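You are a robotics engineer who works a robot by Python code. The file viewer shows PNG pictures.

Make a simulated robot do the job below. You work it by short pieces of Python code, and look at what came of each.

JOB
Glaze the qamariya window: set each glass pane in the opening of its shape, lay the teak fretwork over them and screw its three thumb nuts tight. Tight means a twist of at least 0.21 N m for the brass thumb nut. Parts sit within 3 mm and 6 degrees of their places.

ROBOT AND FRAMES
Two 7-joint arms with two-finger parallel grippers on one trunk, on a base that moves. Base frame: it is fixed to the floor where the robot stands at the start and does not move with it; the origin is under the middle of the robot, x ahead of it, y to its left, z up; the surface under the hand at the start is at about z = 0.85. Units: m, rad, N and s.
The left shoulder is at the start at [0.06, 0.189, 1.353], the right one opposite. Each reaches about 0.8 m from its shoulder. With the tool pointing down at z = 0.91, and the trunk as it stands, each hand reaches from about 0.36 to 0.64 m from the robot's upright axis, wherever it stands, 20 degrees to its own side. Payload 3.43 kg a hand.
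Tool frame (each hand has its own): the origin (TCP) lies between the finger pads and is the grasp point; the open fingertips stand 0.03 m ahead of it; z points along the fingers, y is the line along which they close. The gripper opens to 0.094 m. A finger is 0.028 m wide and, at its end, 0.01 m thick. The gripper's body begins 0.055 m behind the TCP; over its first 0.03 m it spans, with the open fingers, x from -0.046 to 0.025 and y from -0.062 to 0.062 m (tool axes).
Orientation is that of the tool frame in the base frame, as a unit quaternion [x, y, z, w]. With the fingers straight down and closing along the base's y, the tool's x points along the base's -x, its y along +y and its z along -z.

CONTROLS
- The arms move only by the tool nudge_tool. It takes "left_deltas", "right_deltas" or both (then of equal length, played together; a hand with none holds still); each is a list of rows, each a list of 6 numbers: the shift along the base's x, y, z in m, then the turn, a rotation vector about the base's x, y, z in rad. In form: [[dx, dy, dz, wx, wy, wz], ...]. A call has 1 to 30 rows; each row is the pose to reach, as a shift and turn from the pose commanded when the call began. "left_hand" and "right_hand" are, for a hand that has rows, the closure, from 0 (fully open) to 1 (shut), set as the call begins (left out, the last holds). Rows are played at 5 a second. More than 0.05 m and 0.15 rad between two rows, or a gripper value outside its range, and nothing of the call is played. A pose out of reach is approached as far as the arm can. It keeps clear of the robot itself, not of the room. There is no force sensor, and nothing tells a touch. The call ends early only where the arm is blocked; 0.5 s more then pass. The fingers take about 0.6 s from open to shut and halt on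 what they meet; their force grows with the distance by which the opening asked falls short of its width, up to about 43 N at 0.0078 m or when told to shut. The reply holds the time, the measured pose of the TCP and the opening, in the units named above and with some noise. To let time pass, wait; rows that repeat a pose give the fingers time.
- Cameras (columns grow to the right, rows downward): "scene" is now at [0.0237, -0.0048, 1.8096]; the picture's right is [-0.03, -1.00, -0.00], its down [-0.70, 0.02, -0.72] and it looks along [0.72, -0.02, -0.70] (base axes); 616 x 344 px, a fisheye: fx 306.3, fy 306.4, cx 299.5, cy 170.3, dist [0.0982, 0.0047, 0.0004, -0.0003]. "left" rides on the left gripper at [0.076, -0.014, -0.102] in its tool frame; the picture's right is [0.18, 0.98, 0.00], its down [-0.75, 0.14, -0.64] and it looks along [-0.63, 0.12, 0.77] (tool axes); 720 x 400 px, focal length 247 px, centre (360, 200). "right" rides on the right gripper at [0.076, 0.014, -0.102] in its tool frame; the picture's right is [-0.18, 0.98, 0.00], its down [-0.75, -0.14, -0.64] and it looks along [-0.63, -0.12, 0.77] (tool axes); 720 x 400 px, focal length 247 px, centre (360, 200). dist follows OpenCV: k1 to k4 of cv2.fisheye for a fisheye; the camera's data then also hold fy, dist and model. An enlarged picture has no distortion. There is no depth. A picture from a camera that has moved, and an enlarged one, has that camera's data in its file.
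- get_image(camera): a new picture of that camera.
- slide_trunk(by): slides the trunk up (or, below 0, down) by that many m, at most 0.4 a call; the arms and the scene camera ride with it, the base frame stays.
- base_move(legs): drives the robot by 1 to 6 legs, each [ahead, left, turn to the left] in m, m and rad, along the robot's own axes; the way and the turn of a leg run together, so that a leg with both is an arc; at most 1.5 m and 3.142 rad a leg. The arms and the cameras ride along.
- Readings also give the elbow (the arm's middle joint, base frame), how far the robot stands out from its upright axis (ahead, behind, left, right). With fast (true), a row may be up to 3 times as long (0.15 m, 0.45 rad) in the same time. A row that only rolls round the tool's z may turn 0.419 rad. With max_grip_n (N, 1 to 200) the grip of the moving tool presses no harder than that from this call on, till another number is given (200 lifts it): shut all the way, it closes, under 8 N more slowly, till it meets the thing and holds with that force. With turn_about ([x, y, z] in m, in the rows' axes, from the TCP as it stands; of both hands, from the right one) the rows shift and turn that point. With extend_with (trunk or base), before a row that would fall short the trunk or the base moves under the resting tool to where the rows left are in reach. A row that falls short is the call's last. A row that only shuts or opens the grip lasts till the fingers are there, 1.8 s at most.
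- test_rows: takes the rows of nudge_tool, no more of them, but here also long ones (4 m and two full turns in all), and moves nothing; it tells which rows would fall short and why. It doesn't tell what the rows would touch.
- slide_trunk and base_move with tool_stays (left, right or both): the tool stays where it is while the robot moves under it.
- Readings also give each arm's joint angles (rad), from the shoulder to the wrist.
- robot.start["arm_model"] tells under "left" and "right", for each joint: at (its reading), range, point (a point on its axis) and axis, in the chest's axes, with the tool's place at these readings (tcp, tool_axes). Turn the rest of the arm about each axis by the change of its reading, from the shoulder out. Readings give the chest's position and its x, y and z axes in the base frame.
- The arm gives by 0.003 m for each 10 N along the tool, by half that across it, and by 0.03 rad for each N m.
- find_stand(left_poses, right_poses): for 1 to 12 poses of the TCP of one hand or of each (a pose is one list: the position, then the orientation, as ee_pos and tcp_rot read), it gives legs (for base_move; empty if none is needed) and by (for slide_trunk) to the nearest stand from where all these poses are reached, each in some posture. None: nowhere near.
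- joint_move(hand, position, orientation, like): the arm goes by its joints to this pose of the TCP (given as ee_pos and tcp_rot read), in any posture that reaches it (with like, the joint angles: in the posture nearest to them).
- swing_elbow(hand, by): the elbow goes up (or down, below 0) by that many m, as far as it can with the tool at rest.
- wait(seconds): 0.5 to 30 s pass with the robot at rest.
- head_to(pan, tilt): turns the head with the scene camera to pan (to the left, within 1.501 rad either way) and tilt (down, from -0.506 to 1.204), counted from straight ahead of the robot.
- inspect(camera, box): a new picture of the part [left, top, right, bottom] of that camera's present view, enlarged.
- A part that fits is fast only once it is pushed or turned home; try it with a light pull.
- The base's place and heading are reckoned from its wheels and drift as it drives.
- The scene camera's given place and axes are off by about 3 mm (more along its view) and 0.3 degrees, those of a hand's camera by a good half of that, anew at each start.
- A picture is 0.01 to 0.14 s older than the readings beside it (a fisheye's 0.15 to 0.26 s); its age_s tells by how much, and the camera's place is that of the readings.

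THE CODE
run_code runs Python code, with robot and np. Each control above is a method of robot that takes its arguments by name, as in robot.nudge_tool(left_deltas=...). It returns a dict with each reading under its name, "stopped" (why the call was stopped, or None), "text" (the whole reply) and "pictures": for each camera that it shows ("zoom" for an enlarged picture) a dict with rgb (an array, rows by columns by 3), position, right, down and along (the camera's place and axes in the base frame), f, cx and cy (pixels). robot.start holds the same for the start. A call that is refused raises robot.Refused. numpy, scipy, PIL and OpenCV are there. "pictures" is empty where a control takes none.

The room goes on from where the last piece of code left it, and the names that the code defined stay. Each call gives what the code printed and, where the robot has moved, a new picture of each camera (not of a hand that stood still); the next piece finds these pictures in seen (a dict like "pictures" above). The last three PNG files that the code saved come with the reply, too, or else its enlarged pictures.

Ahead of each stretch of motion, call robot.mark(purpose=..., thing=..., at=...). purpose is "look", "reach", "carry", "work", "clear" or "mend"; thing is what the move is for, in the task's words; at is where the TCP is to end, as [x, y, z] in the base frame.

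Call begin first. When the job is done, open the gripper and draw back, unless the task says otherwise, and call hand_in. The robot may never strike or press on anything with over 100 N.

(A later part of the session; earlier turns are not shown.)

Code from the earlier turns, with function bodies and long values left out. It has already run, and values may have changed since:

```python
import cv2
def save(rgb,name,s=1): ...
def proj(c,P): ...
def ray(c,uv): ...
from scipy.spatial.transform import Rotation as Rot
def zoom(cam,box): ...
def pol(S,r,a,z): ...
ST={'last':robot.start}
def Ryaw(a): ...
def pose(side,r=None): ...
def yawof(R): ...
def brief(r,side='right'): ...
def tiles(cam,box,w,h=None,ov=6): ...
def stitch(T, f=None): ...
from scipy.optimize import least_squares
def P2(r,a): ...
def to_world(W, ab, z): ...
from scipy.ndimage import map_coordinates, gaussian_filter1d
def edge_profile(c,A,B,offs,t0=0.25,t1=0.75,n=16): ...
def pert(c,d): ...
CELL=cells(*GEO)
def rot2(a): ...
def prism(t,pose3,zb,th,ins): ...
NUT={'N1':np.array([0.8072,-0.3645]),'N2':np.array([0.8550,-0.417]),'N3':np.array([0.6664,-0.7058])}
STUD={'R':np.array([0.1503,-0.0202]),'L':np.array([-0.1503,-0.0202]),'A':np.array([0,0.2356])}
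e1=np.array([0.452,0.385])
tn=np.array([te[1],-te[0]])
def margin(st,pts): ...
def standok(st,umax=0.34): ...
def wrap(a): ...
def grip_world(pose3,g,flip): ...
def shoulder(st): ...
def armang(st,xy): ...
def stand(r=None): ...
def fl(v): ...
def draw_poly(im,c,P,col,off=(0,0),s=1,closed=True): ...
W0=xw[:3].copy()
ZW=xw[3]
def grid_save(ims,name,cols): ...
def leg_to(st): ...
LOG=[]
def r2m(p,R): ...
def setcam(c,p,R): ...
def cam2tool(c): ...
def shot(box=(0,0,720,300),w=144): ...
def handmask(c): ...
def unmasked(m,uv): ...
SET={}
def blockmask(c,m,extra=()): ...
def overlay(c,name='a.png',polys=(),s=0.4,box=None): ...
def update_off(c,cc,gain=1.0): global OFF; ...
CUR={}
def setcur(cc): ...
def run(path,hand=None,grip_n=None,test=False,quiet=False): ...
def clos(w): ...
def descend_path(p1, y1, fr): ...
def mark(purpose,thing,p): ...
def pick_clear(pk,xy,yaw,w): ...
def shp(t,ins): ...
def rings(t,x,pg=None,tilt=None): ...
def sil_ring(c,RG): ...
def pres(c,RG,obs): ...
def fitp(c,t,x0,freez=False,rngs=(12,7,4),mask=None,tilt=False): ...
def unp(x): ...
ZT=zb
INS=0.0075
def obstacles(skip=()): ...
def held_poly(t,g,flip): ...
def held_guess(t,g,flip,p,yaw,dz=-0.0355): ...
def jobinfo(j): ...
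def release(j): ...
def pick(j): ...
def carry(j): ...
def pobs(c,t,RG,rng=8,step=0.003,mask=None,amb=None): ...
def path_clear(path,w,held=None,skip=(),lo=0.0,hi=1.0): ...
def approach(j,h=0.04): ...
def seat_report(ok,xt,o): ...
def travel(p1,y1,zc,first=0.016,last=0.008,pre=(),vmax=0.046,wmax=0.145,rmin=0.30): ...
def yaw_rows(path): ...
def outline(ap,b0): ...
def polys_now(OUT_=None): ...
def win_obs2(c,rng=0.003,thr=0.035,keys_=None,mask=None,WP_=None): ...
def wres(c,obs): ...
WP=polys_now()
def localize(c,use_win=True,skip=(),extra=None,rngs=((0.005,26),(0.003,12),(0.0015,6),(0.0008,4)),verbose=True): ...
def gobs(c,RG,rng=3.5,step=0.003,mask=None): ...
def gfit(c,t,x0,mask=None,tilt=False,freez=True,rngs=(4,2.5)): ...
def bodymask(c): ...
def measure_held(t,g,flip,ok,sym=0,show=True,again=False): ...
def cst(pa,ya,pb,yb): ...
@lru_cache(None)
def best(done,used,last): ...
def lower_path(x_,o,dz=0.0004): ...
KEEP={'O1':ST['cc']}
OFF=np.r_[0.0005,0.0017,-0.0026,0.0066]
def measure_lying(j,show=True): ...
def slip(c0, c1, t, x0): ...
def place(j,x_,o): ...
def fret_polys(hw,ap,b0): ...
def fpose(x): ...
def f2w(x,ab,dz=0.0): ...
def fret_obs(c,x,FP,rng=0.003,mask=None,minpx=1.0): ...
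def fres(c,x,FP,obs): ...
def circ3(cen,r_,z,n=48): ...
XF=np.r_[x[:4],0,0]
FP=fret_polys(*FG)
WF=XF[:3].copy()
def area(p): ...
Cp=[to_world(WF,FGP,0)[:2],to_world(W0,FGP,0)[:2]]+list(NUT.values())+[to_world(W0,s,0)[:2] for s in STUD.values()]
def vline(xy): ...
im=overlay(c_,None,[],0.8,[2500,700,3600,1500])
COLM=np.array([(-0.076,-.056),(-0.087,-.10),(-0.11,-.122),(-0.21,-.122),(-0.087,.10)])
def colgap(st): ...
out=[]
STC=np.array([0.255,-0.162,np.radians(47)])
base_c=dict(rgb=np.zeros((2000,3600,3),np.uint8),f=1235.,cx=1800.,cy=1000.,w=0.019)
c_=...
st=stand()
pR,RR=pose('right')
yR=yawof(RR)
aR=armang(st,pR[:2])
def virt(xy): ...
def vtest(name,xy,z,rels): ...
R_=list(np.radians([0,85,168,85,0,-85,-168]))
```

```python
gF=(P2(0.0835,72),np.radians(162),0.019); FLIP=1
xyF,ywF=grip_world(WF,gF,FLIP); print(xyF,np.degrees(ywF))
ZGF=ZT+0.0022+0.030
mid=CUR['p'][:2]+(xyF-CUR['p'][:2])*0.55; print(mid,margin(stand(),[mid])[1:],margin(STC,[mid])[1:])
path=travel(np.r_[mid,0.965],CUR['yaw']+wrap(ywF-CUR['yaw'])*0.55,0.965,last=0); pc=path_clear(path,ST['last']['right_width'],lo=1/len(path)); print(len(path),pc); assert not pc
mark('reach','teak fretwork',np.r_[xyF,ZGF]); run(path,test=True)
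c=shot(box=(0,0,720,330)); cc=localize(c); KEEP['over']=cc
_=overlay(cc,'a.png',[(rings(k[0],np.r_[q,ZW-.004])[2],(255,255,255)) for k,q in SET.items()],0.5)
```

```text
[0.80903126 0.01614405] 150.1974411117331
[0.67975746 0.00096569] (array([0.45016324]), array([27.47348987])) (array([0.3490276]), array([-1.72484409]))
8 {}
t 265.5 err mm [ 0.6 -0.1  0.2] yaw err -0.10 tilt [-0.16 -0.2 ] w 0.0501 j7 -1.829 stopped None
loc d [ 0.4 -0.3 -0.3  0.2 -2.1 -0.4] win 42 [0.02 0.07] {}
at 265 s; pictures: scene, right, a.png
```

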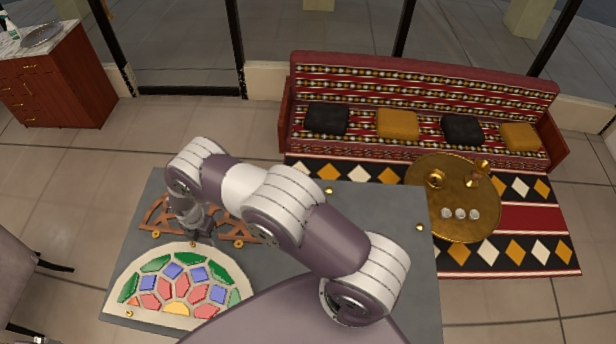

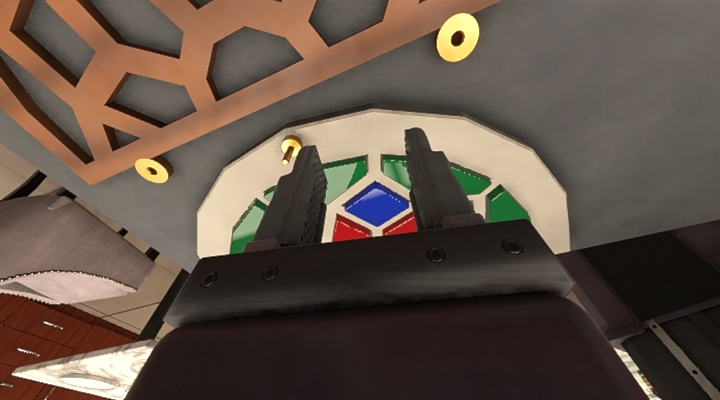

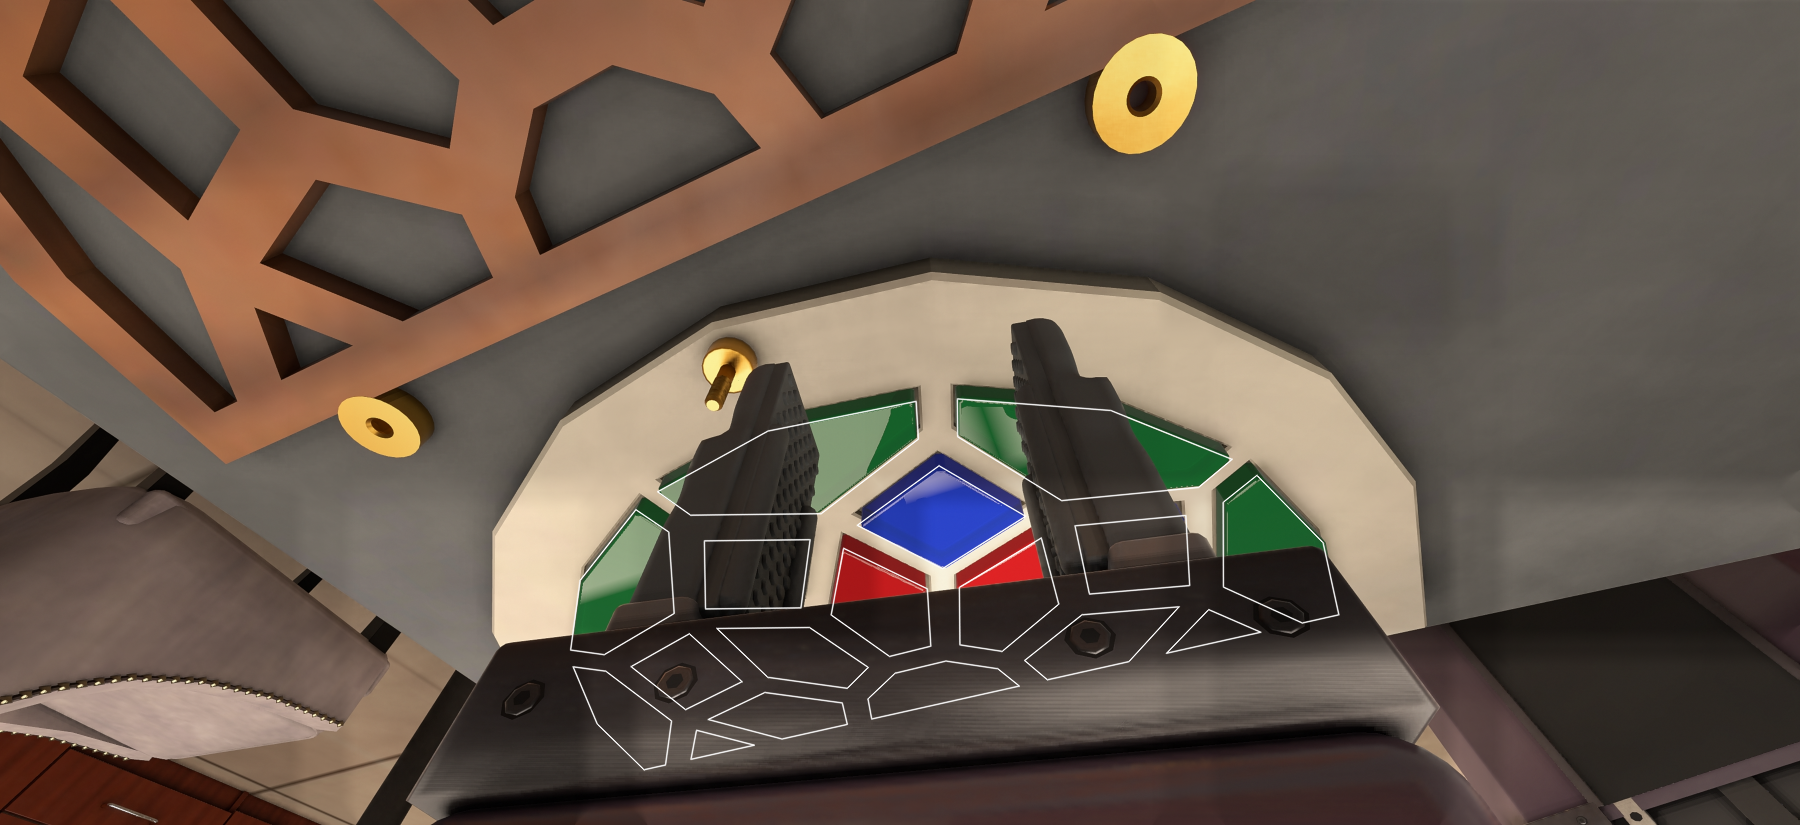

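```python
def scene_view(box):
    S_=stitch(tiles('scene',box,72),1800); p,R=r2m(S_['position'],Rot.identity()); S_['position']=p
    for k in('right','down','along'): S_[k]=R.apply(S_[k])
    return S_
def reg_scene(S_,extra=None):
    d=np.zeros(6)
    for it,rg in enumerate((0.006,0.004,0.002,0.0012)):
        cc=pert(S_,d); bm=blockmask(cc,np.zeros(S_['rgb'].shape[:2],np.uint8),[np.vstack(prism(k[0],p_,ZW,.008,INS)) for k,p_ in SET.items()])
        if extra is not None: bm|=extra
        ob=win_obs2(cc,rng=rg,mask=bm,keys_=['out'] if it<2 else None)
        s=least_squares(lambda d:np.r_[wres(pert(S_,d),ob),0.3*d/np.array([.005]*3+[.004]*3)],d,loss='soft_l1',f_scale=0.5,x_scale=0.001); d=s.x
    print('scene reg',(d*1000).round(1),len(ob),np.median(abs(s.fun[:-6])).round(2)); return pert(S_,d)
S4=reg_scene(scene_view([98,235,262,335]))
u=proj(S4,to_world(W0,np.array([0,0.1]),ZW)); _=overlay(S4,'a.png',[(rings(k[0],np.r_[q,ZW-.004])[2],(255,255,255)) for k,q in SET.items()],1.5,[u[0]-560,u[1]-330,u[0]+480,u[1]+330])
KEEP['B36b']=ST['cc']
views={'B36':['over'],'G18':['B36','over'],'B72':['B36','over'],'G54':['B72','B36','over'],'R18':['G54','B36'],'R54':['G54','R18'],'R90':['R18','G54','B72'],'O0':['B36','R18'],'Y':['G54','B36'],'G90':['R18','over'],'B108':['B72','B36'],'R126':['B72','G54'],'B144':['B72'],'R162':['B72'],'G162':['B72'],'G126':['B36','over']}
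for k,vs in views.items():
    out=[]
    for v in vs:
        c_=KEEP[v]; x0=np.r_[SET[k],ZW-.004]; RG=rings(k[0],x0)
        ob=[w for w in pobs(c_,k[0],RG,rng=14,mask=c_['hm'],amb=False) if w[1]>=2]
        if ob:
            r_=pres(c_,RG,ob); px=c_['f']/((RG.mean((0,1))-c_['position'])@c_['along'])/1000; I=np.array([w[0] for w in ob])
            out.append((v,{int(i):round(float(np.median(r_[I==i])/px),1) for i in set(I)}))
    print(k,out)
```

```text
scene reg [ 4.5  3.4  3.7 -2.5  6.1  0.4] 87 0.2
B36 []
G18 [('B36', {2: -0.0, 3: 0.0})]
B72 [('B36', {0: 1.0, 2: -1.0, 3: 0.1}), ('over', {0: 0.5, 3: -0.0})]
G54 [('B72', {1: -1.0, 2: 0.0, 3: 0.3}), ('B36', {0: -0.6, 1: -0.2, 5: -0.5}), ('over', {4: 0.2, 5: -0.6})]
R18 [('G54', {3: 0.0, 4: 0.2}), ('B36', {1: 0.2})]
R54 [('G54', {2: 0.8, 3: -0.3, 4: -1.7}), ('R18', {2: 0.6, 3: -0.4})]
R90 [('R18', {1: 0.3, 2: 0.9, 3: 0.2}), ('G54', {2: 0.7, 3: 0.2, 4: -1.3}), ('B72', {2: 0.6, 3: -0.0, 4: -1.3})]
O0 [('R18', {1: 0.4})]
Y [('G54', {3: 0.2, 4: 0.2, 5: -0.3})]
G90 [('R18', {2: 0.5, 3: 0.8}), ('over', {0: -0.8, 1: -0.7})]
B108 [('B72', {2: -0.2, 3: 1.0}), ('B36', {2: -0.3, 3: 0.6})]
R126 [('B72', {2: 0.7, 3: 1.0}), ('G54', {2: 0.6, 3: 0.9})]
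B144 [('B72', {1: 0.3, 2: 0.6})]
R162 [('B72', {1: -0.6, 2: 0.9})]
G162 [('B72', {2: 0.6})]
G126 []
at 265 s; pictures: a.png
```

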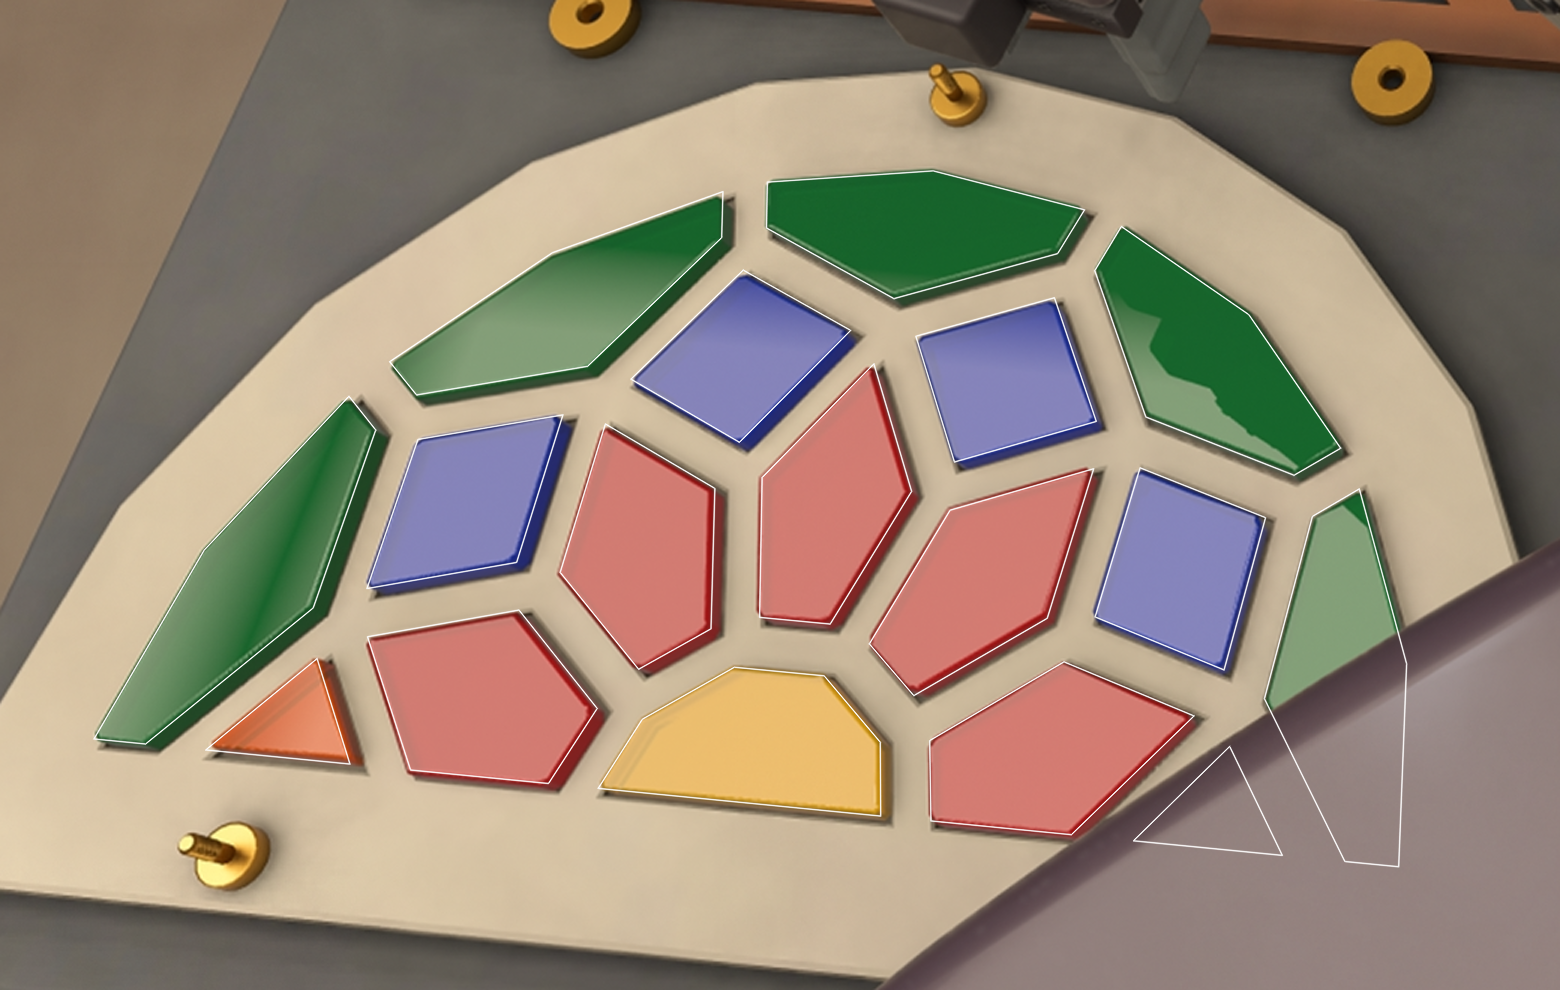

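```python
update_off(c,KEEP['over'],0.5); print(OFF)
stC=STC.copy(); stC[:2]-=OFF[:2]; stC[2]-=OFF[3]; print(leg_to(stC))
r=robot.base_move(legs=[leg_to(stC)],tool_stays='right'); ST['last']=r; brief(r); print(r['robot x, y, heading'],r['chest position'],r['text'][:0])
stn=stand()+np.r_[OFF[:2],OFF[3]]; print('column gap',colgap(stn),margin(stn,Cp)[1].round(3),margin(stn,Cp)[2].round(0))
c=shot(box=(0,0,720,330)); cc=localize(c,rngs=((0.008,26),(0.005,26),(0.003,12),(0.0015,6),(0.0008,4))); update_off(c,cc,1.0); setcur(cc); print(OFF)
```

```text
[ 0.00133616  0.00120467 -0.00231124  0.00587812]
[0.011723249815044898, 0.04078969001775447, 0.39542663318851723]
t 269.2 right [ 0.677  -0.002   0.9662] yaw 156.57 tilt [-0.41 -0.27] w 0.0501 q [0.017, 0.873, 0.635, 1.508, 0.009, 0.134, -1.946] stopped None
[0.255, -0.1727, 0.818] [0.255, -0.1665, 1.3582] 
column gap 0.027617005785452176 [0.462 0.344 0.387 0.449 0.506 0.23  0.524 0.413] [ -11.   26.  -64.  -68. -110.   49.   39.    4.]
loc d [ 0.4  0.8  0.9  0.6 -3.2  4.7] win 43 [0.02 0.07] {}
[ 0.00159131  0.00127579 -0.00160168  0.00824421]
at 269 s; pictures: scene, left, 1872_zoom.png, 1873_zoom.png, 1874_zoom.png
```

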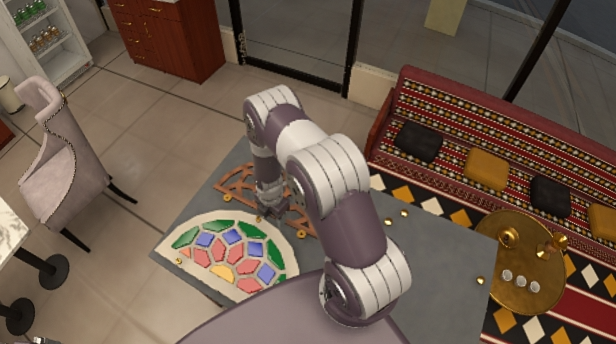

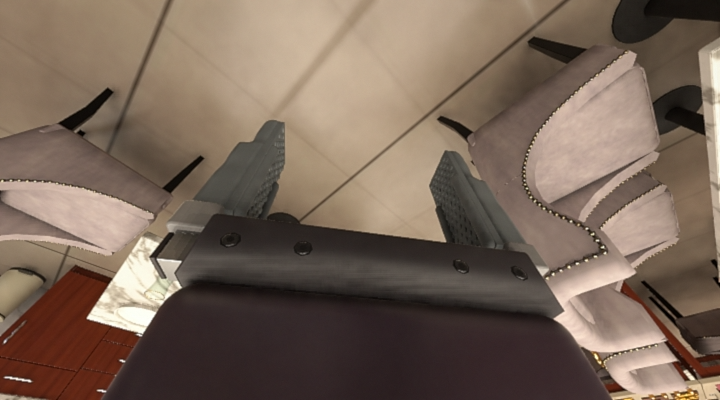

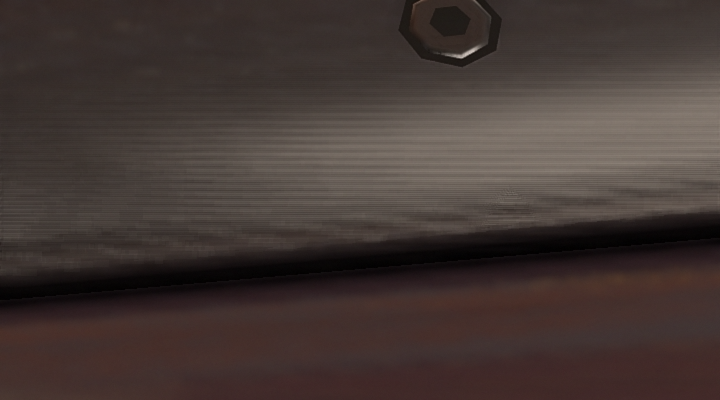

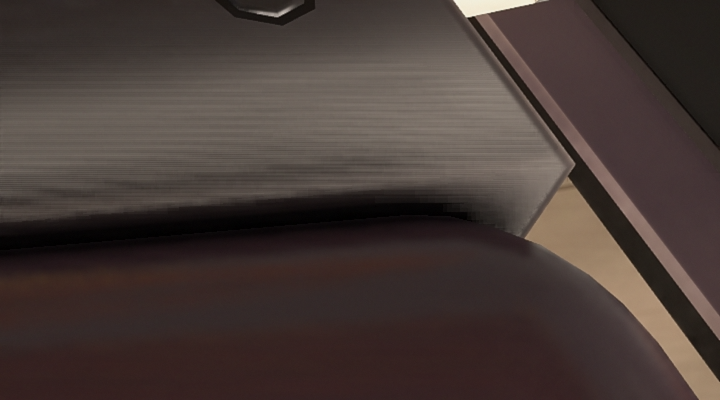

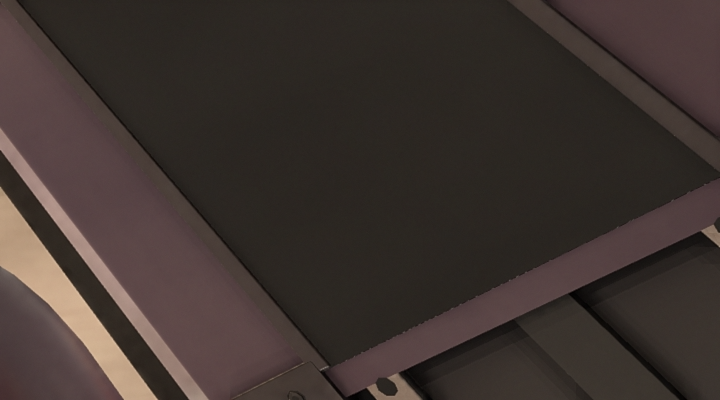

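```python
A_=[];b_=[]
for p,R,pr,Rr,_ in LOG:
    e=(R*Rr.inv()).as_rotvec(); M=Rr.as_matrix(); A_.append(np.c_[M[:2,:2],np.eye(2)]); b_.append(e[:2])
A_=np.vstack(A_); b_=np.concatenate(b_); s=least_squares(lambda v:(A_@v-b_)/0.0015,np.zeros(4),loss='soft_l1'); print('tool-frame, world tilt (mrad)',(s.x*1000).round(2),'rms',np.std(A_@s.x-b_))
ETOOL=np.r_[s.x[:2],0]; EWORLD=np.r_[s.x[2:],0]
def true_tilt(R):  # rotation (base axes) that would make the tool upright against the table
    Rt=R*Rot.from_rotvec(-ETOOL); z=Rt.apply([0,0,1]); return np.cross(z,[0,0,-1.0])
print(true_tilt(CUR['R'])*1000)
def run(path,hand=None,grip_n=None,test=False,quiet=False,tilt=None,**kw):
    rows=yaw_rows(path)
    if tilt is not None:
        n=len(rows)
        for k,row in enumerate(rows):
            f=min(1,(k+1)/max(1,n*0.6)); a=row[5]; Rz=Rot.from_rotvec([0,0,a]); rv=(Rz*Rot.from_rotvec(np.array(tilt)*f)).as_rotvec()
            if abs(a)>3.0: raise RuntimeError('tilt with a half turn')
            row[3:]=fl(rv)
    if test:
        t=robot.test_rows(right_deltas=rows)['text']
        if 'every row' not in t: raise RuntimeError(t)
    if hand is not None: kw['right_hand']=float(hand)
    if grip_n is not None: kw['max_grip_n']=grip_n
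    r=robot.nudge_tool(right_deltas=rows,**kw); ST['last']=r
    CUR.update(p=np.array(path[-1][0],float),yaw=path[-1][1])
    p,R=r2m(*pose('right'))
    if not quiet or r['stopped']: print('t',r['clock'],'err mm',((p-CUR['p'])*1000).round(1),'yaw err %.2f'%np.degrees(wrap(yawof(R)-CUR['yaw'])),'tilt',np.degrees(R.apply([0,0,1])[:2]).round(2),'w',r['right_width'],'j7',r['right_joint angles'][6],'stopped',r['stopped'])
    if r['stopped']: raise RuntimeError(r['text'])
    return r
def fit_fret(c,x0,mask=None,rngs=(0.004,0.002,0.001),free=(1,1,1,1,1,1)):
    x=np.array(x0,float); sig=np.where(np.array(free)>0,[.01,.01,.03,.01,.03,.03],1e-6)
    for it,rg in enumerate(rngs):
        ob=fret_obs(c,x,FP,rg,mask)
        s=least_squares(lambda v:np.r_[fres(c,v,FP,ob),(v-x0)/sig],x,loss='soft_l1' if it==0 else 'cauchy',f_scale=0.5,x_scale=[.001,.001,.005,.001,.005,.005]); x=s.x
    return x,ob,np.percentile(abs(s.fun[:-6]),[50,80]).round(2)
path=travel(np.r_[xyF,ZGF+0.04],ywF,0.965,first=0); print(len(path))
run(path,hand=clos(0.029),test=True,tilt=true_tilt(CUR['R']))
c=shot(box=(0,0,720,330)); hm=handmask(c); xf,ob,e=fit_fret(c,XF,hm); print(len(ob),e,((xf-XF)*1000).round(2))
# camera pose in the map from the fretwork as it lies
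def refer(c,xf,xt):
    o1,R1=fpose(xf); o2,R2=fpose(xt); D_=R2*R1.inv(); e=dict(c); e['position']=o2+D_.apply(c['position']-o1)
    for k in('right','down','along'): e[k]=D_.apply(c[k])
    return e
cc=refer(c,xf,XF); cc['hm']=hm; setcur(cc); ST['cc']=cc; print(((CUR['p']-path[-1][0])*1000).round(2),np.degrees(wrap(CUR['yaw']-ywF)),true_tilt(CUR['R'])*1000)
_=overlay(cc,'a.png',[(f2w(XF,FP[k]),(0,255,255)) for k in CELL],0.4)
```

```text
tool-frame, world tilt (mrad) [ 1.98  1.02 -0.03  0.06] rms 0.0014586104191650611
[ 5.55156803 -5.57240325  0.        ]
6
t 271.4 err mm [ 0.3 -1.2  0.1] yaw err -0.10 tilt [-0.14 -0.08] w 0.0291 j7 -2.0 stopped None
116 [0.04 0.32] [ 0.28 -0.85 -3.62  0.55 -2.34  2.76]
[ 0.01 -0.25 -0.32] 0.10271774187646482 [ 0.29752753 -1.5528399   0.        ]
at 271 s; pictures: scene, right, a.png
```

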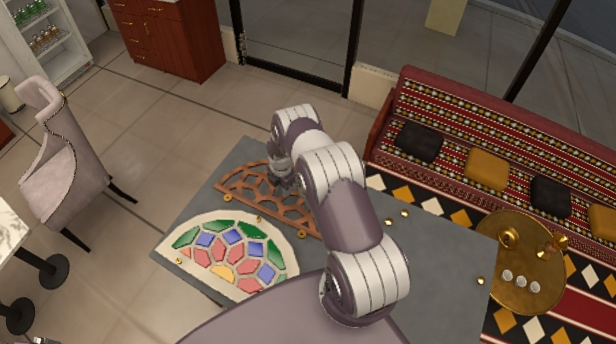

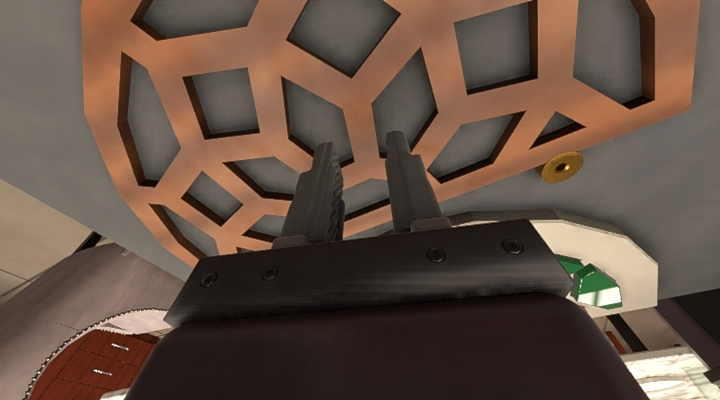

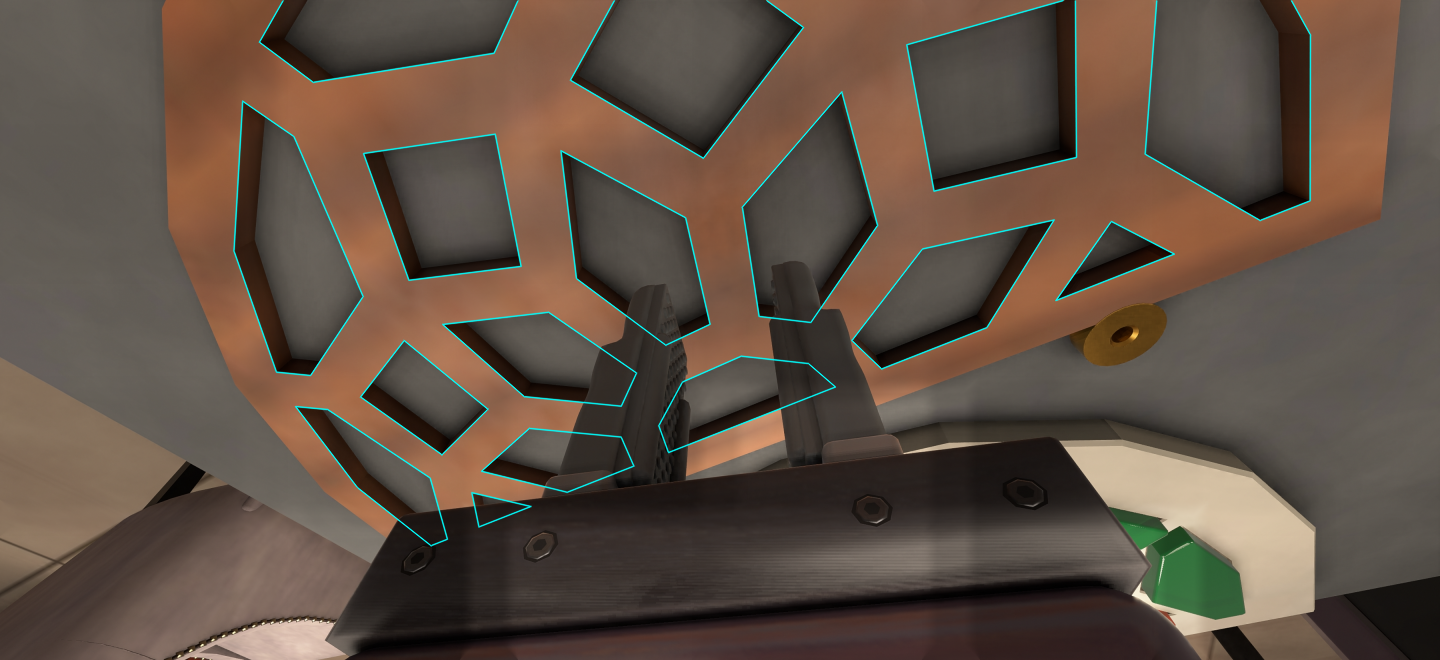

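```python
gF=(P2(0.0853,72),np.radians(162),0.019); xyF,ywF=grip_world(WF,gF,FLIP)
mark('reach','teak fretwork',np.r_[xyF,ZGF])
run(descend_path(np.r_[xyF,ZGF],ywF,[0.2,0.5,0.76,0.93,1]),test=True)
r=run([(CUR['p'],CUR['yaw'])],hand=1.0,grip_n=200)
assert 0.015<r['right_width']<0.021
c=shot(box=(0,0,720,300)); hm=handmask(c); xf,ob,e=fit_fret(c,XF,hm); print(len(ob),e,((xf-XF)*1000).round(2))
cc=refer(c,xf,XF); setcur(cc); print('tip over table',(CUR['p'][2]-.03-ZT)*1000)
def in_tool(c,xf):
    p,R=cam2tool(c); o_,Rf=fpose(xf); return R.inv().apply(o_-p),R.inv()*Rf
def from_tool(p,R,h):
    o_=p+R.apply(h[0]); Rf=R*h[1]; z=Rf.apply([0,0,1]); tv=np.cross([0,0,1.],z); Ry=Rot.from_rotvec(tv).inv()*Rf
    return np.r_[o_[:2],Ry.as_rotvec()[2],o_[2],tv[:2]]
H0=in_tool(c,xf)
xyP,ywP=grip_world(W0,gF,FLIP); mark('carry','teak fretwork',np.r_[xyP,ZW+.008+.0322])
p0=CUR['p'].copy(); run([(p0+[0,0,z],CUR['yaw']) for z in(0.003,0.011,0.026,0.043,0.056,0.062)])
c=shot(box=(0,0,720,300)); hm=handmask(c); x0=from_tool(*cam2tool(c),H0); xf,ob,e=fit_fret(c,x0,hm); print(len(ob),e,'change in hand',((xf-x0)*1000).round(2),'tilt',(xf[4:]*1000).round(1))
print('lug bottoms over stud tips',{k:round(float(f2w(xf,s_,-.01)[0,2]-ZW-.031)*1000,1) for k,s_ in STUD.items()})
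H1=in_tool(c,xf); XL=xf
_=overlay(c,'a.png',[(f2w(xf,FP[k]),(0,255,255)) for k in CELL],0.4)
```

```text
t 272.7 err mm [-0.1 -1.3  0.4] yaw err -0.10 tilt [-0.14 -0.08] w 0.0291 j7 -2.004 stopped None
t 273.3 err mm [ 0.6 -0.7 -1.2] yaw err -0.10 tilt [-0.14 -0.08] w 0.0185 j7 -2.0 stopped None
91 [0.03 0.3 ] [ 0.86 -0.69 -3.8  -0.86 -1.18  1.92]
tip over table 1.9816598198255653
t 275.0 err mm [ 1.  -1.2  1.9] yaw err -0.22 tilt [-0.2 -0.3] w 0.0185 j7 -1.997 stopped None
90 [0.03 0.29] change in hand [ 0.01  0.03 -0.41  0.    0.32 -0.18] tilt [-4.7  2.8]
lug bottoms over stud tips {'R': 17.8, 'L': 16.2, 'A': 16.6}
at 275 s; pictures: scene, right, a.png
```

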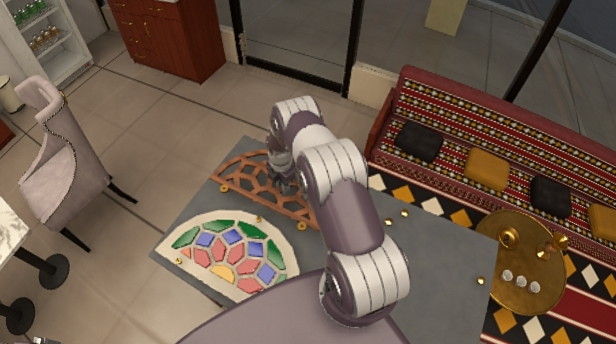

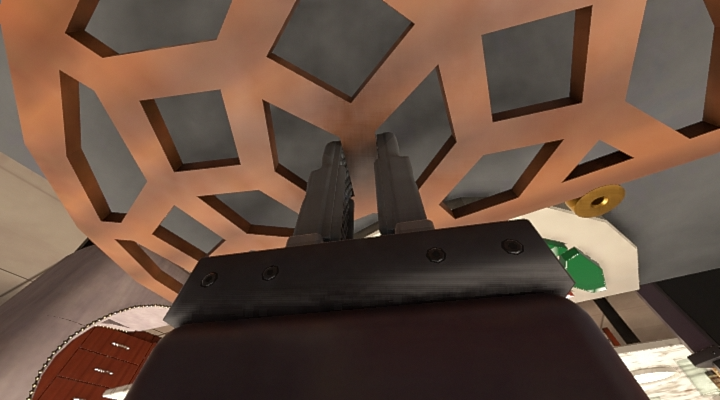

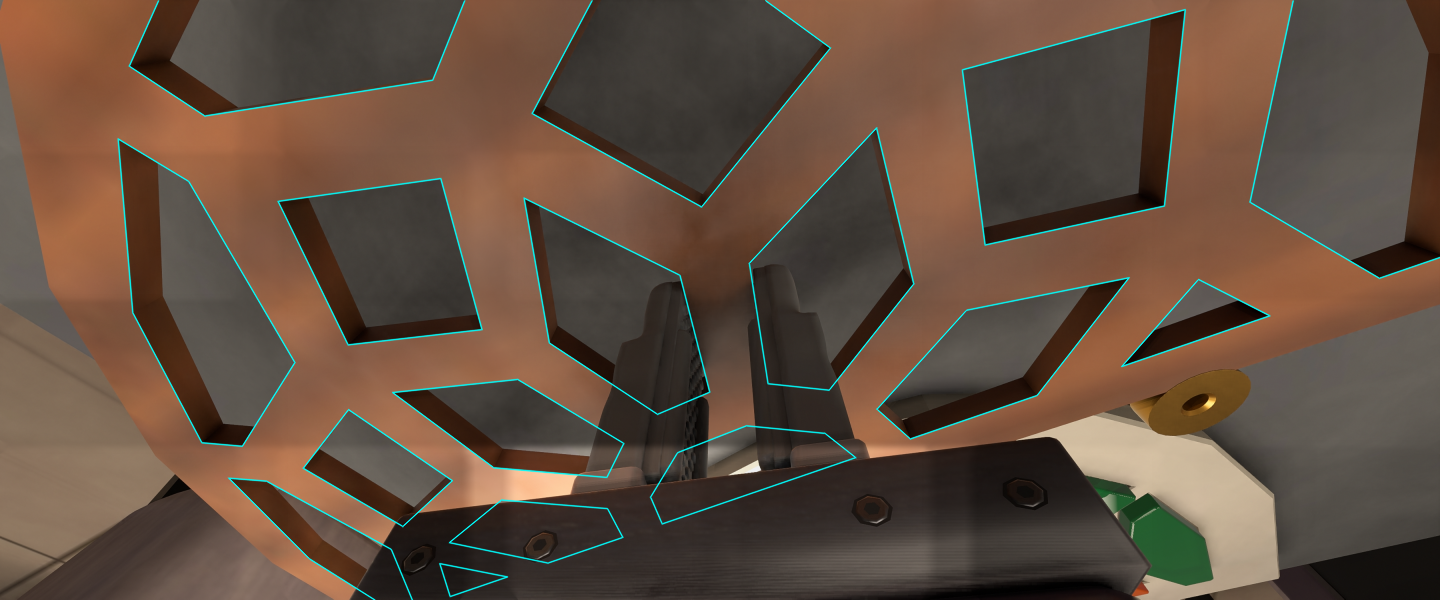

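```python
xc_=from_tool(CUR['p'],Ryaw(CUR['yaw']),H1); dy=wrap(W0[2]-XF[2])
tgt=np.r_[W0[:2]+rot2(dy)@(CUR['p'][:2]-xc_[:2]),CUR['p'][2]-0.0115]; p0=CUR['p'].copy(); y0=CUR['yaw']; print(tgt,np.degrees(dy))
n=12; k=np.arange(1,n+1); v=np.minimum(1,np.minimum((k-0.5)/3.5,(n-k+0.4)/4)); prog=np.cumsum(v)/v.sum()
path=[(np.r_[p0[:2]+(tgt-p0)[:2]*u,p0[2]+(tgt-p0)[2]*np.clip((i-6)/5,0,1)],y0+dy*u) for i,u in enumerate(prog)]
run(path,test=True,tilt=np.array([0.002,-0.001,0]))
c=shot(box=(0,0,720,330)); hm=handmask(c); x0=from_tool(*cam2tool(c),H1); xf,ob,e=fit_fret(c,x0,hm); print(len(ob),e,'change in hand',((xf-x0)*1000).round(2)); H2=in_tool(c,xf)
_=overlay(c,'a.png',[(to_world(W0,WP[k],ZW),(255,0,0)) for k in WP],0.5)
```

```text
[0.53573733 0.07345337 0.9304515 ] -0.06836899028893645
t 277.9 err mm [-0.6 -1.5  0.4] yaw err -0.15 tilt [0.14 0.08] w 0.0185 j7 -1.353 stopped None
87 [0.17 0.45] change in hand [-0.   -0.05  0.52 -0.05 -3.35  1.73]
at 278 s; pictures: scene, right, a.png
```

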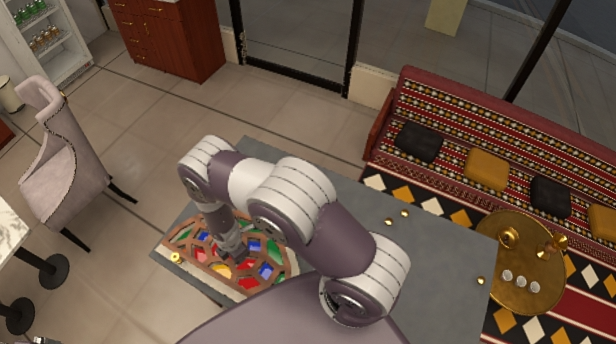

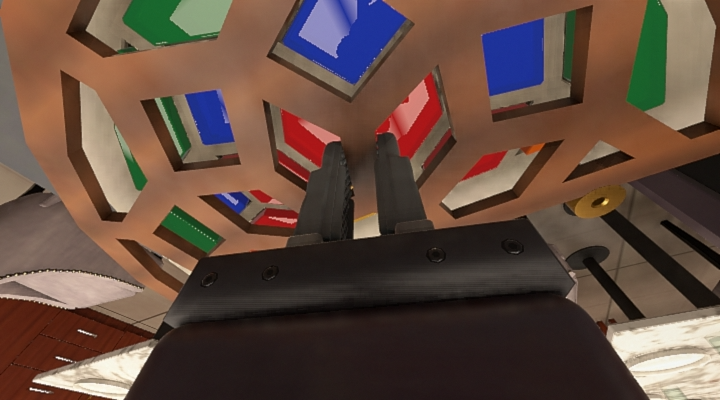

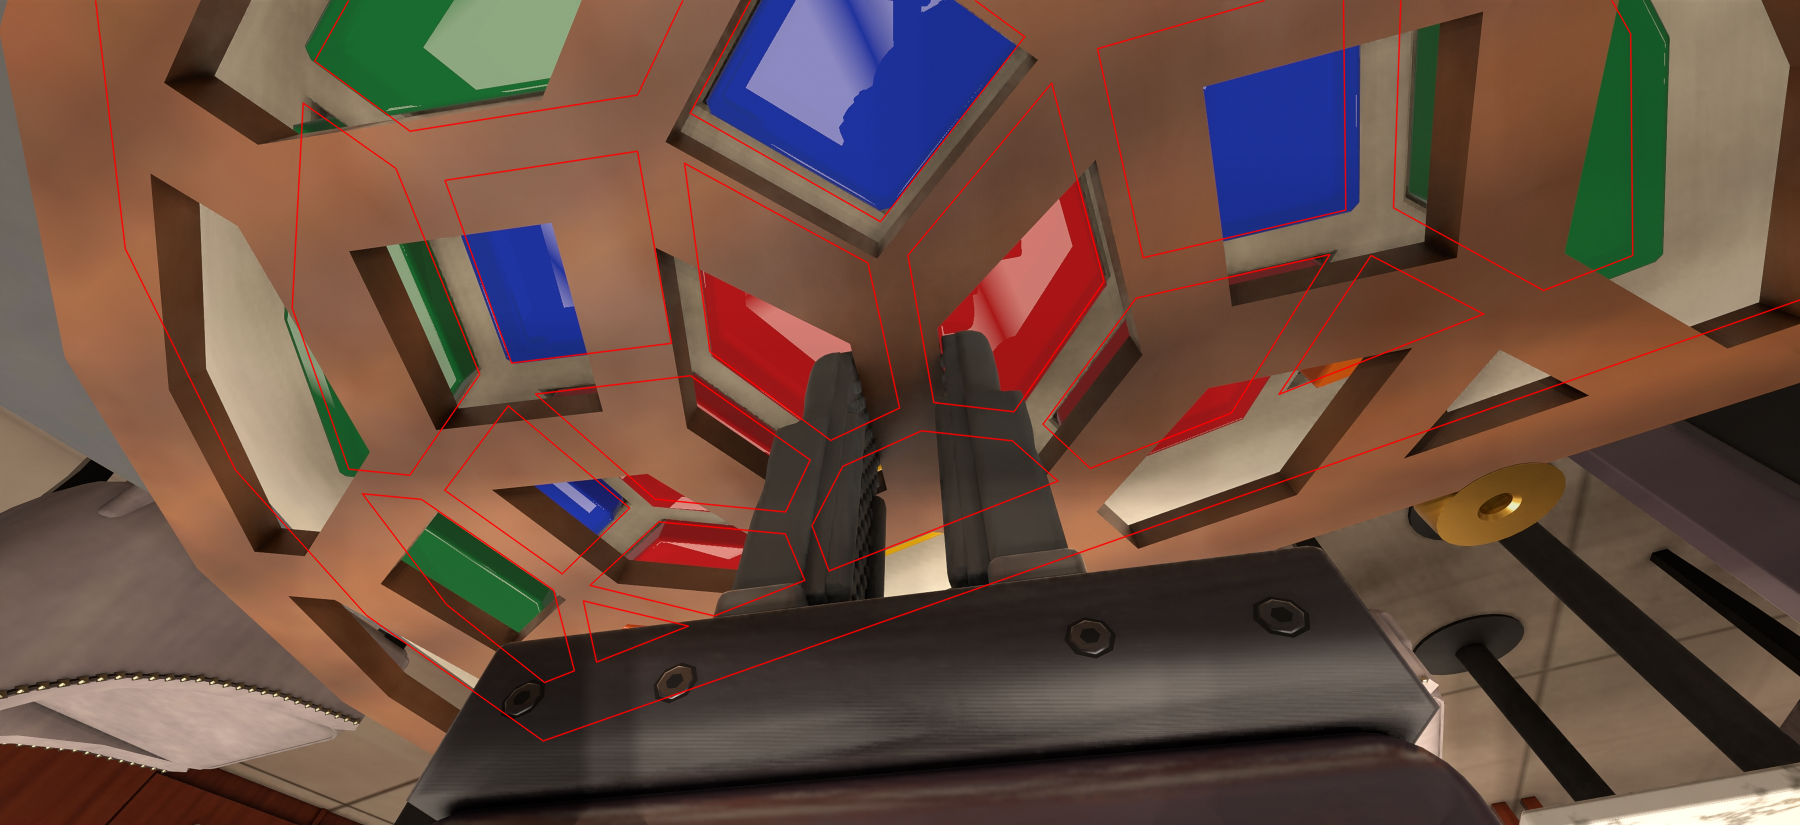

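```python
def fretmask(c,xf,grow=7):
    H,Wd=c['rgb'].shape[:2]; ms=[]
    for dz in(0,-0.01):
        o_,Rf=fpose(xf); o_=o_+Rf.apply([0,0,dz]); n_=Rf.apply([0,0,1]); s_=4
        vv,uu=np.mgrid[0:H:s_,0:Wd:s_]; d=ray(c,np.stack([uu,vv],-1).astype(float)); t=((o_-c['position'])@n_)/(d@n_)
        P=(c['position']+d*t[...,None]-o_)@Rf.as_matrix(); T=np.zeros((700,1100),np.uint8); f=lambda p:np.round((np.asarray(p)/0.0005+[550,120])*16).astype(np.int32)
        cv2.fillPoly(T,[f(FP['out'])],1,shift=4)
        for k in CELL: cv2.fillPoly(T,[f(FP[k])],0,shift=4)
        for s2 in STUD.values(): cv2.fillPoly(T,[f(s2+0.015*np.array([P2(1,a) for a in range(0,360,15)]))],1,shift=4)
        m=cv2.remap(T,(P[...,0]/0.0005+550).astype(np.float32),(P[...,1]/0.0005+120).astype(np.float32),cv2.INTER_NEAREST); m[t<0]=0
        ms.append(cv2.resize(m,(Wd,H),interpolation=cv2.INTER_NEAREST))
    return cv2.dilate(ms[0]|ms[1],np.ones((grow,grow),np.uint8))
def win_obs3(c,rng,mask,piece=0.006,minbase=60):
    obs=[]; offs=np.arange(-rng-0.0012,rng+0.0005,0.00005)
    for k in WP:
        poly=to_world(W0,WP[k],ZW)
        for i in range(len(poly)):
            A,B=poly[i],poly[(i+1)%len(poly)]; L=np.linalg.norm(B-A); m=0.002/L; ts=np.linspace(m,1-m,max(1,int(L/piece))+1); nr=np.cross([0,0,1.],(B-A)/L)
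            for t0,t1 in zip(ts,ts[1:]):
                E=np.array([A+(B-A)*t+nr*o_ for t in(t0,t1) for o_ in(offs[0],0)])
                if ((E-c['position'])@c['along']).min()<0.04 or not all(unmasked(mask,u) for u in proj(c,E)): continue
                pr,sd,sl,M,nr=edge_profile(c,A,B,offs,t0,t1,n=12); px=np.linalg.norm(proj(c,M+nr*0.001)-proj(c,M))
                g=pr.mean(1); base=g[:18].mean()
                if px<1.2 or base<minbase or g[:18].std()>2.5 or pr[:18,0].mean()<pr[:18,2].mean()+8 or pr[:18,2].mean()<0.6*pr[:18,0].mean(): continue
                dg=-np.gradient(gaussian_filter1d(g,max(1.0,0.7/px/0.05))); wj=max(3,int(1.5/px/0.05)); drop=np.r_[np.zeros(wj),g[:-2*wj]-g[2*wj:],np.zeros(wj)]
                idx=np.where(drop[18:]>base*0.04)[0]
                if len(idx)==0: continue
                j=idx[0]+18
                while j+1<len(g)-1 and dg[j+1]>dg[j]: j+=1
                while j>1 and dg[j-1]>dg[j]: j-=1
                if j>=len(g)-3 or j<18: continue
                obs.append(dict(k=k,i=i,uv=proj(c,M+nr*offs[j]),off=offs[j],A=A,B=B))
    return obs
def loc_under(c,fm,rngs=(0.0025,0.0015,0.0008,0.0005),d0=None):
    d=np.zeros(6) if d0 is None else d0
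    for it,rg in enumerate(rngs):
        cc=pert(c,d); vis_=[np.vstack(prism(k[0],p_,ZW,.008,INS)) for k,p_ in SET.items()]; bm=np.zeros_like(fm)
        for P in vis_:
            if ((P-cc['position'])@cc['along']).min()>0.01: cv2.fillConvexPoly(bm,cv2.convexHull(proj(cc,P).astype(np.int32)),1)
        ob=win_obs3(cc,rg,bm|fm)
        s=least_squares(lambda d:np.r_[wres(pert(c,d),ob),0.3*d/np.array([.004]*3+[.003,.003,.005])],d,loss='soft_l1' if it==0 else 'cauchy',f_scale=0.6,x_scale=0.001); d=s.x
    print('under: d',(d*1000).round(2),len(ob),np.percentile(abs(s.fun[:-6]),[50,80]).round(2),sorted(set((o_['k'],o_['i']) for o_ in ob)))
    return pert(c,d),ob
def lug_report(xf):
    out={k:((f2w(xf,s_,-.01)[0]-to_world(W0,s_,ZW+.031))*1000).round(2) for k,s_ in STUD.items()}
    print('lug bottom minus stud tip (mm)',out,'yaw',round(np.degrees(wrap(xf[2]-W0[2])),3),'tilt mrad',(xf[4:]*1000).round(1))
fm=fretmask(c,xf)|hm; cc,ob=loc_under(c,fm); xh=from_tool(*cam2tool(cc),H2); lug_report(xh); setcur(cc); ST['cc']=cc
im=overlay(cc,None,[(to_world(W0,WP[k],ZW),(255,0,0)) for k in WP],0.5)
for o_ in ob: cv2.circle(im,tuple((o_['uv']*0.5).astype(int)),3,(0,255,255),-1)
save(im,'a.png')
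S5=scene_view([140,200,310,315]); save(S5['rgb'],'b.png')
```

```text
under: d [-0.14  2.05 -0.41  1.38  1.08  1.38] 38 [0.03 0.3 ] [('B144', 0), ('B144', 3), ('B72', 0), ('G126', 0), ('G126', 1), ('G126', 5), ('G18', 0), ('G18', 5), ('R126', 0), ('R126', 1), ('R162', 1), ('R18', 2), ('R18', 3), ('out', 0)]
lug bottom minus stud tip (mm) {'R': array([-0.97,  0.79,  3.63]), 'L': array([-0.64,  0.72,  3.66]), 'A': array([-0.86,  0.47,  3.73])} yaw -0.064 tilt mrad [ 0.  -0.3]
at 278 s; pictures: a.png, b.png
```

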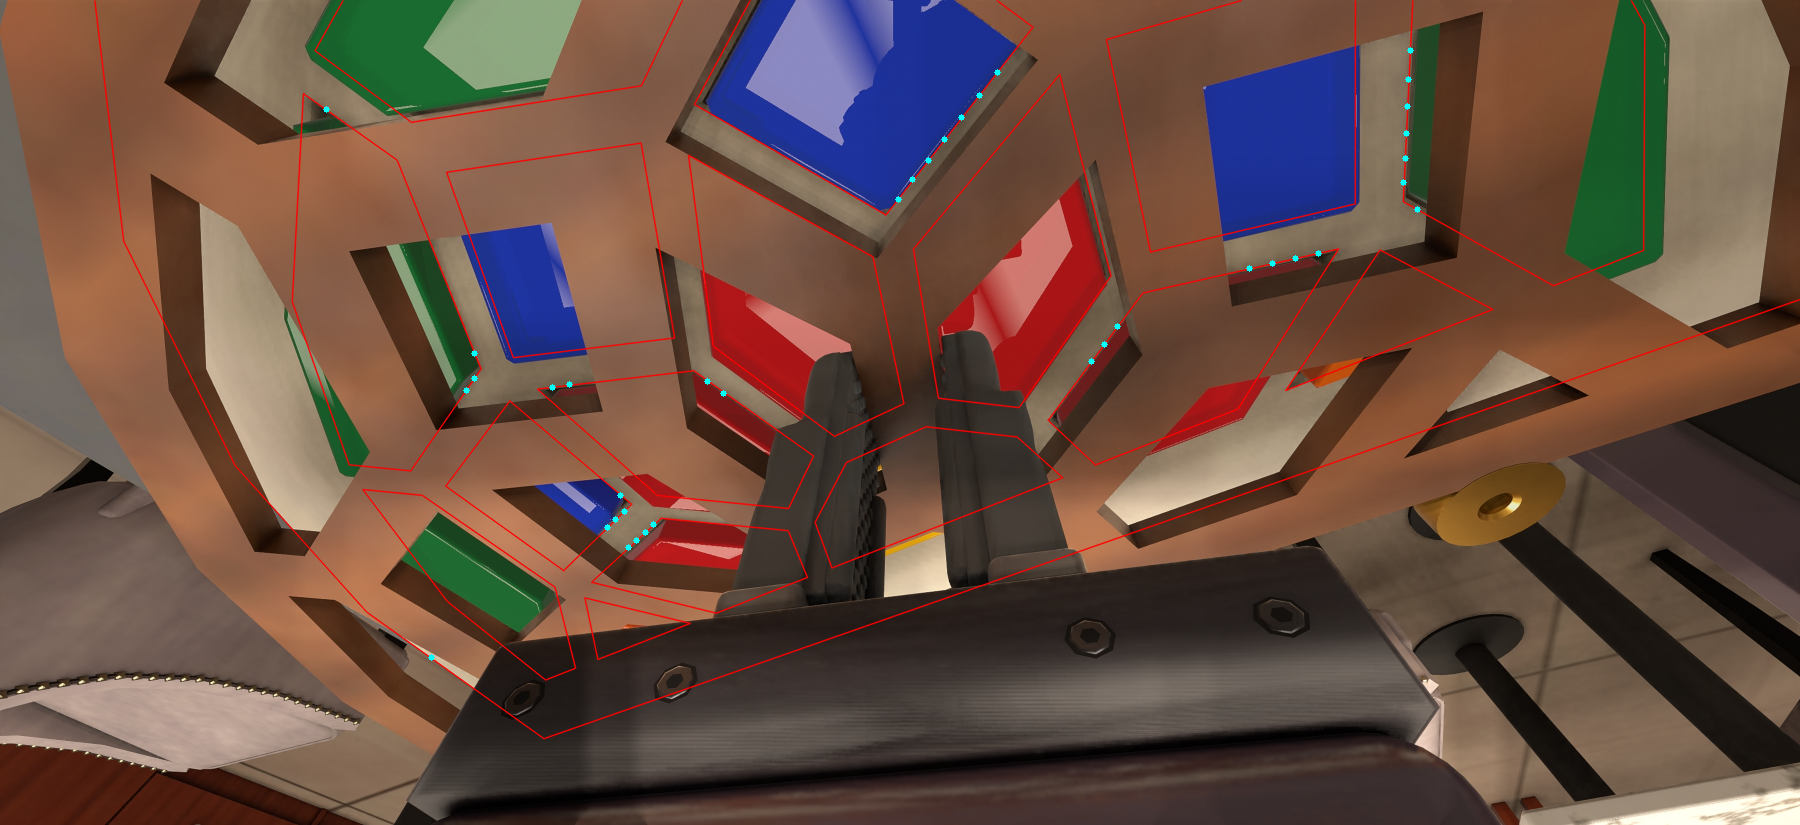

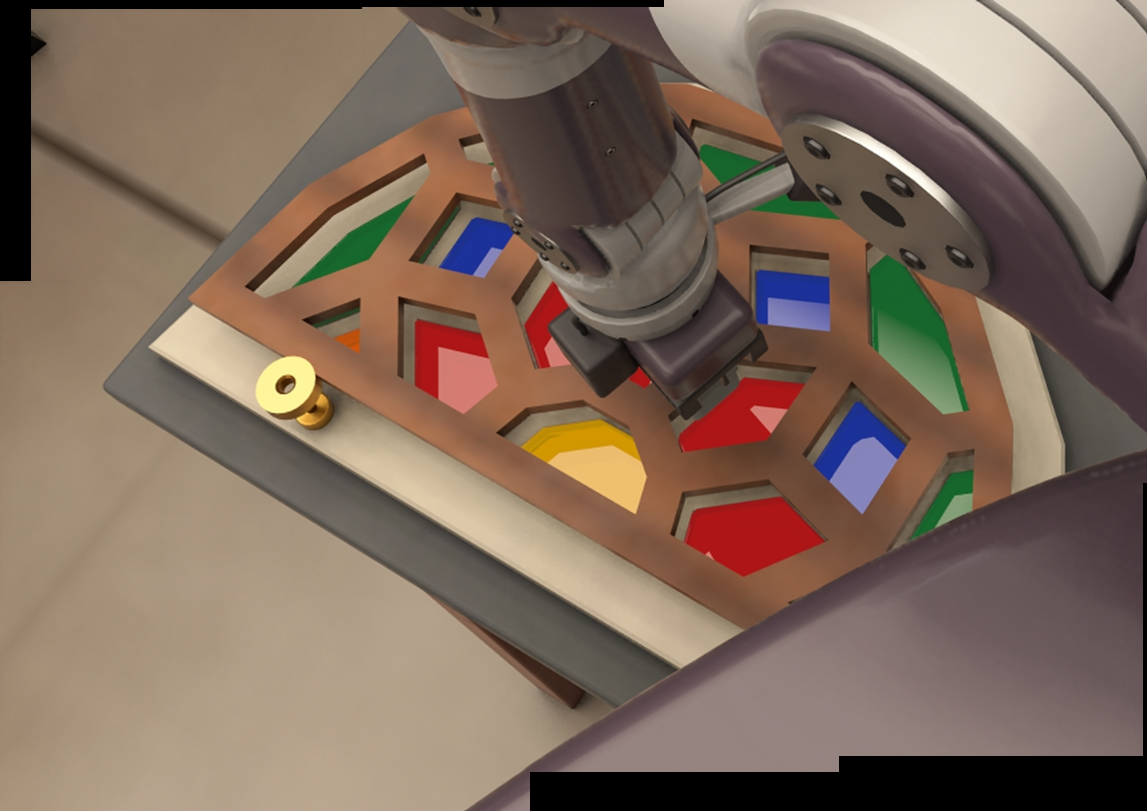

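```python
def meas_fret_held(H,d0=None):
    c=shot(box=(0,0,720,330)); hm=handmask(c); x0=from_tool(*cam2tool(c),H); xf,ob,e=fit_fret(c,x0,hm); print(len(ob),e,'change in hand',((xf-x0)*1000).round(2)); Hn=in_tool(c,xf)
    fm=fretmask(c,xf)|hm; cc,ob=loc_under(c,fm,d0=d0); xh=from_tool(*cam2tool(cc),Hn); lug_report(xh); setcur(cc); ST['cc']=cc; cc['ob']=ob
    return xh,Hn
update_off(c,cc,0.7)
dy=wrap(W0[2]-xh[2]); xy=W0[:2]+rot2(dy)@(CUR['p'][:2]-xh[:2]); z0=CUR['p'][2]
run([(np.r_[xy,z0-dz],CUR['yaw']+dy) for dz in(0.001,0.003,0.0055,0.008,0.010)])
xh,H3=meas_fret_held(H2)
a=zoom('scene',[160,238,200,278]); b=zoom('right',[550,165,640,215]); grid_save([a['rgb'],b['rgb']],'a.png',2)
```

```text
t 279.2 err mm [ 0.7 -0.5  0.1] yaw err -0.12 tilt [0.14 0.08] w 0.0185 j7 -1.351 stopped None
89 [0.04 0.44] change in hand [ 0.01  0.01 -0.08 -0.   -0.08 -0.02]
under: d [  2.55 -13.23  -2.77  47.82   5.79   2.22] 23 [0.18 2.05] [('B144', 0), ('B144', 3), ('G126', 0), ('G18', 5), ('O0', 2), ('R162', 0), ('R162', 1)]
lug bottom minus stud tip (mm) {'R': array([  2.45,  -7.4 , -10.3 ]), 'L': array([ 2.45, -7.7 ,  3.07]), 'A': array([ 2.45, -7.44, -7.15])} yaw 0.005 tilt mrad [46.4  4.4]
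at 279 s; pictures: scene, right, a.png
```

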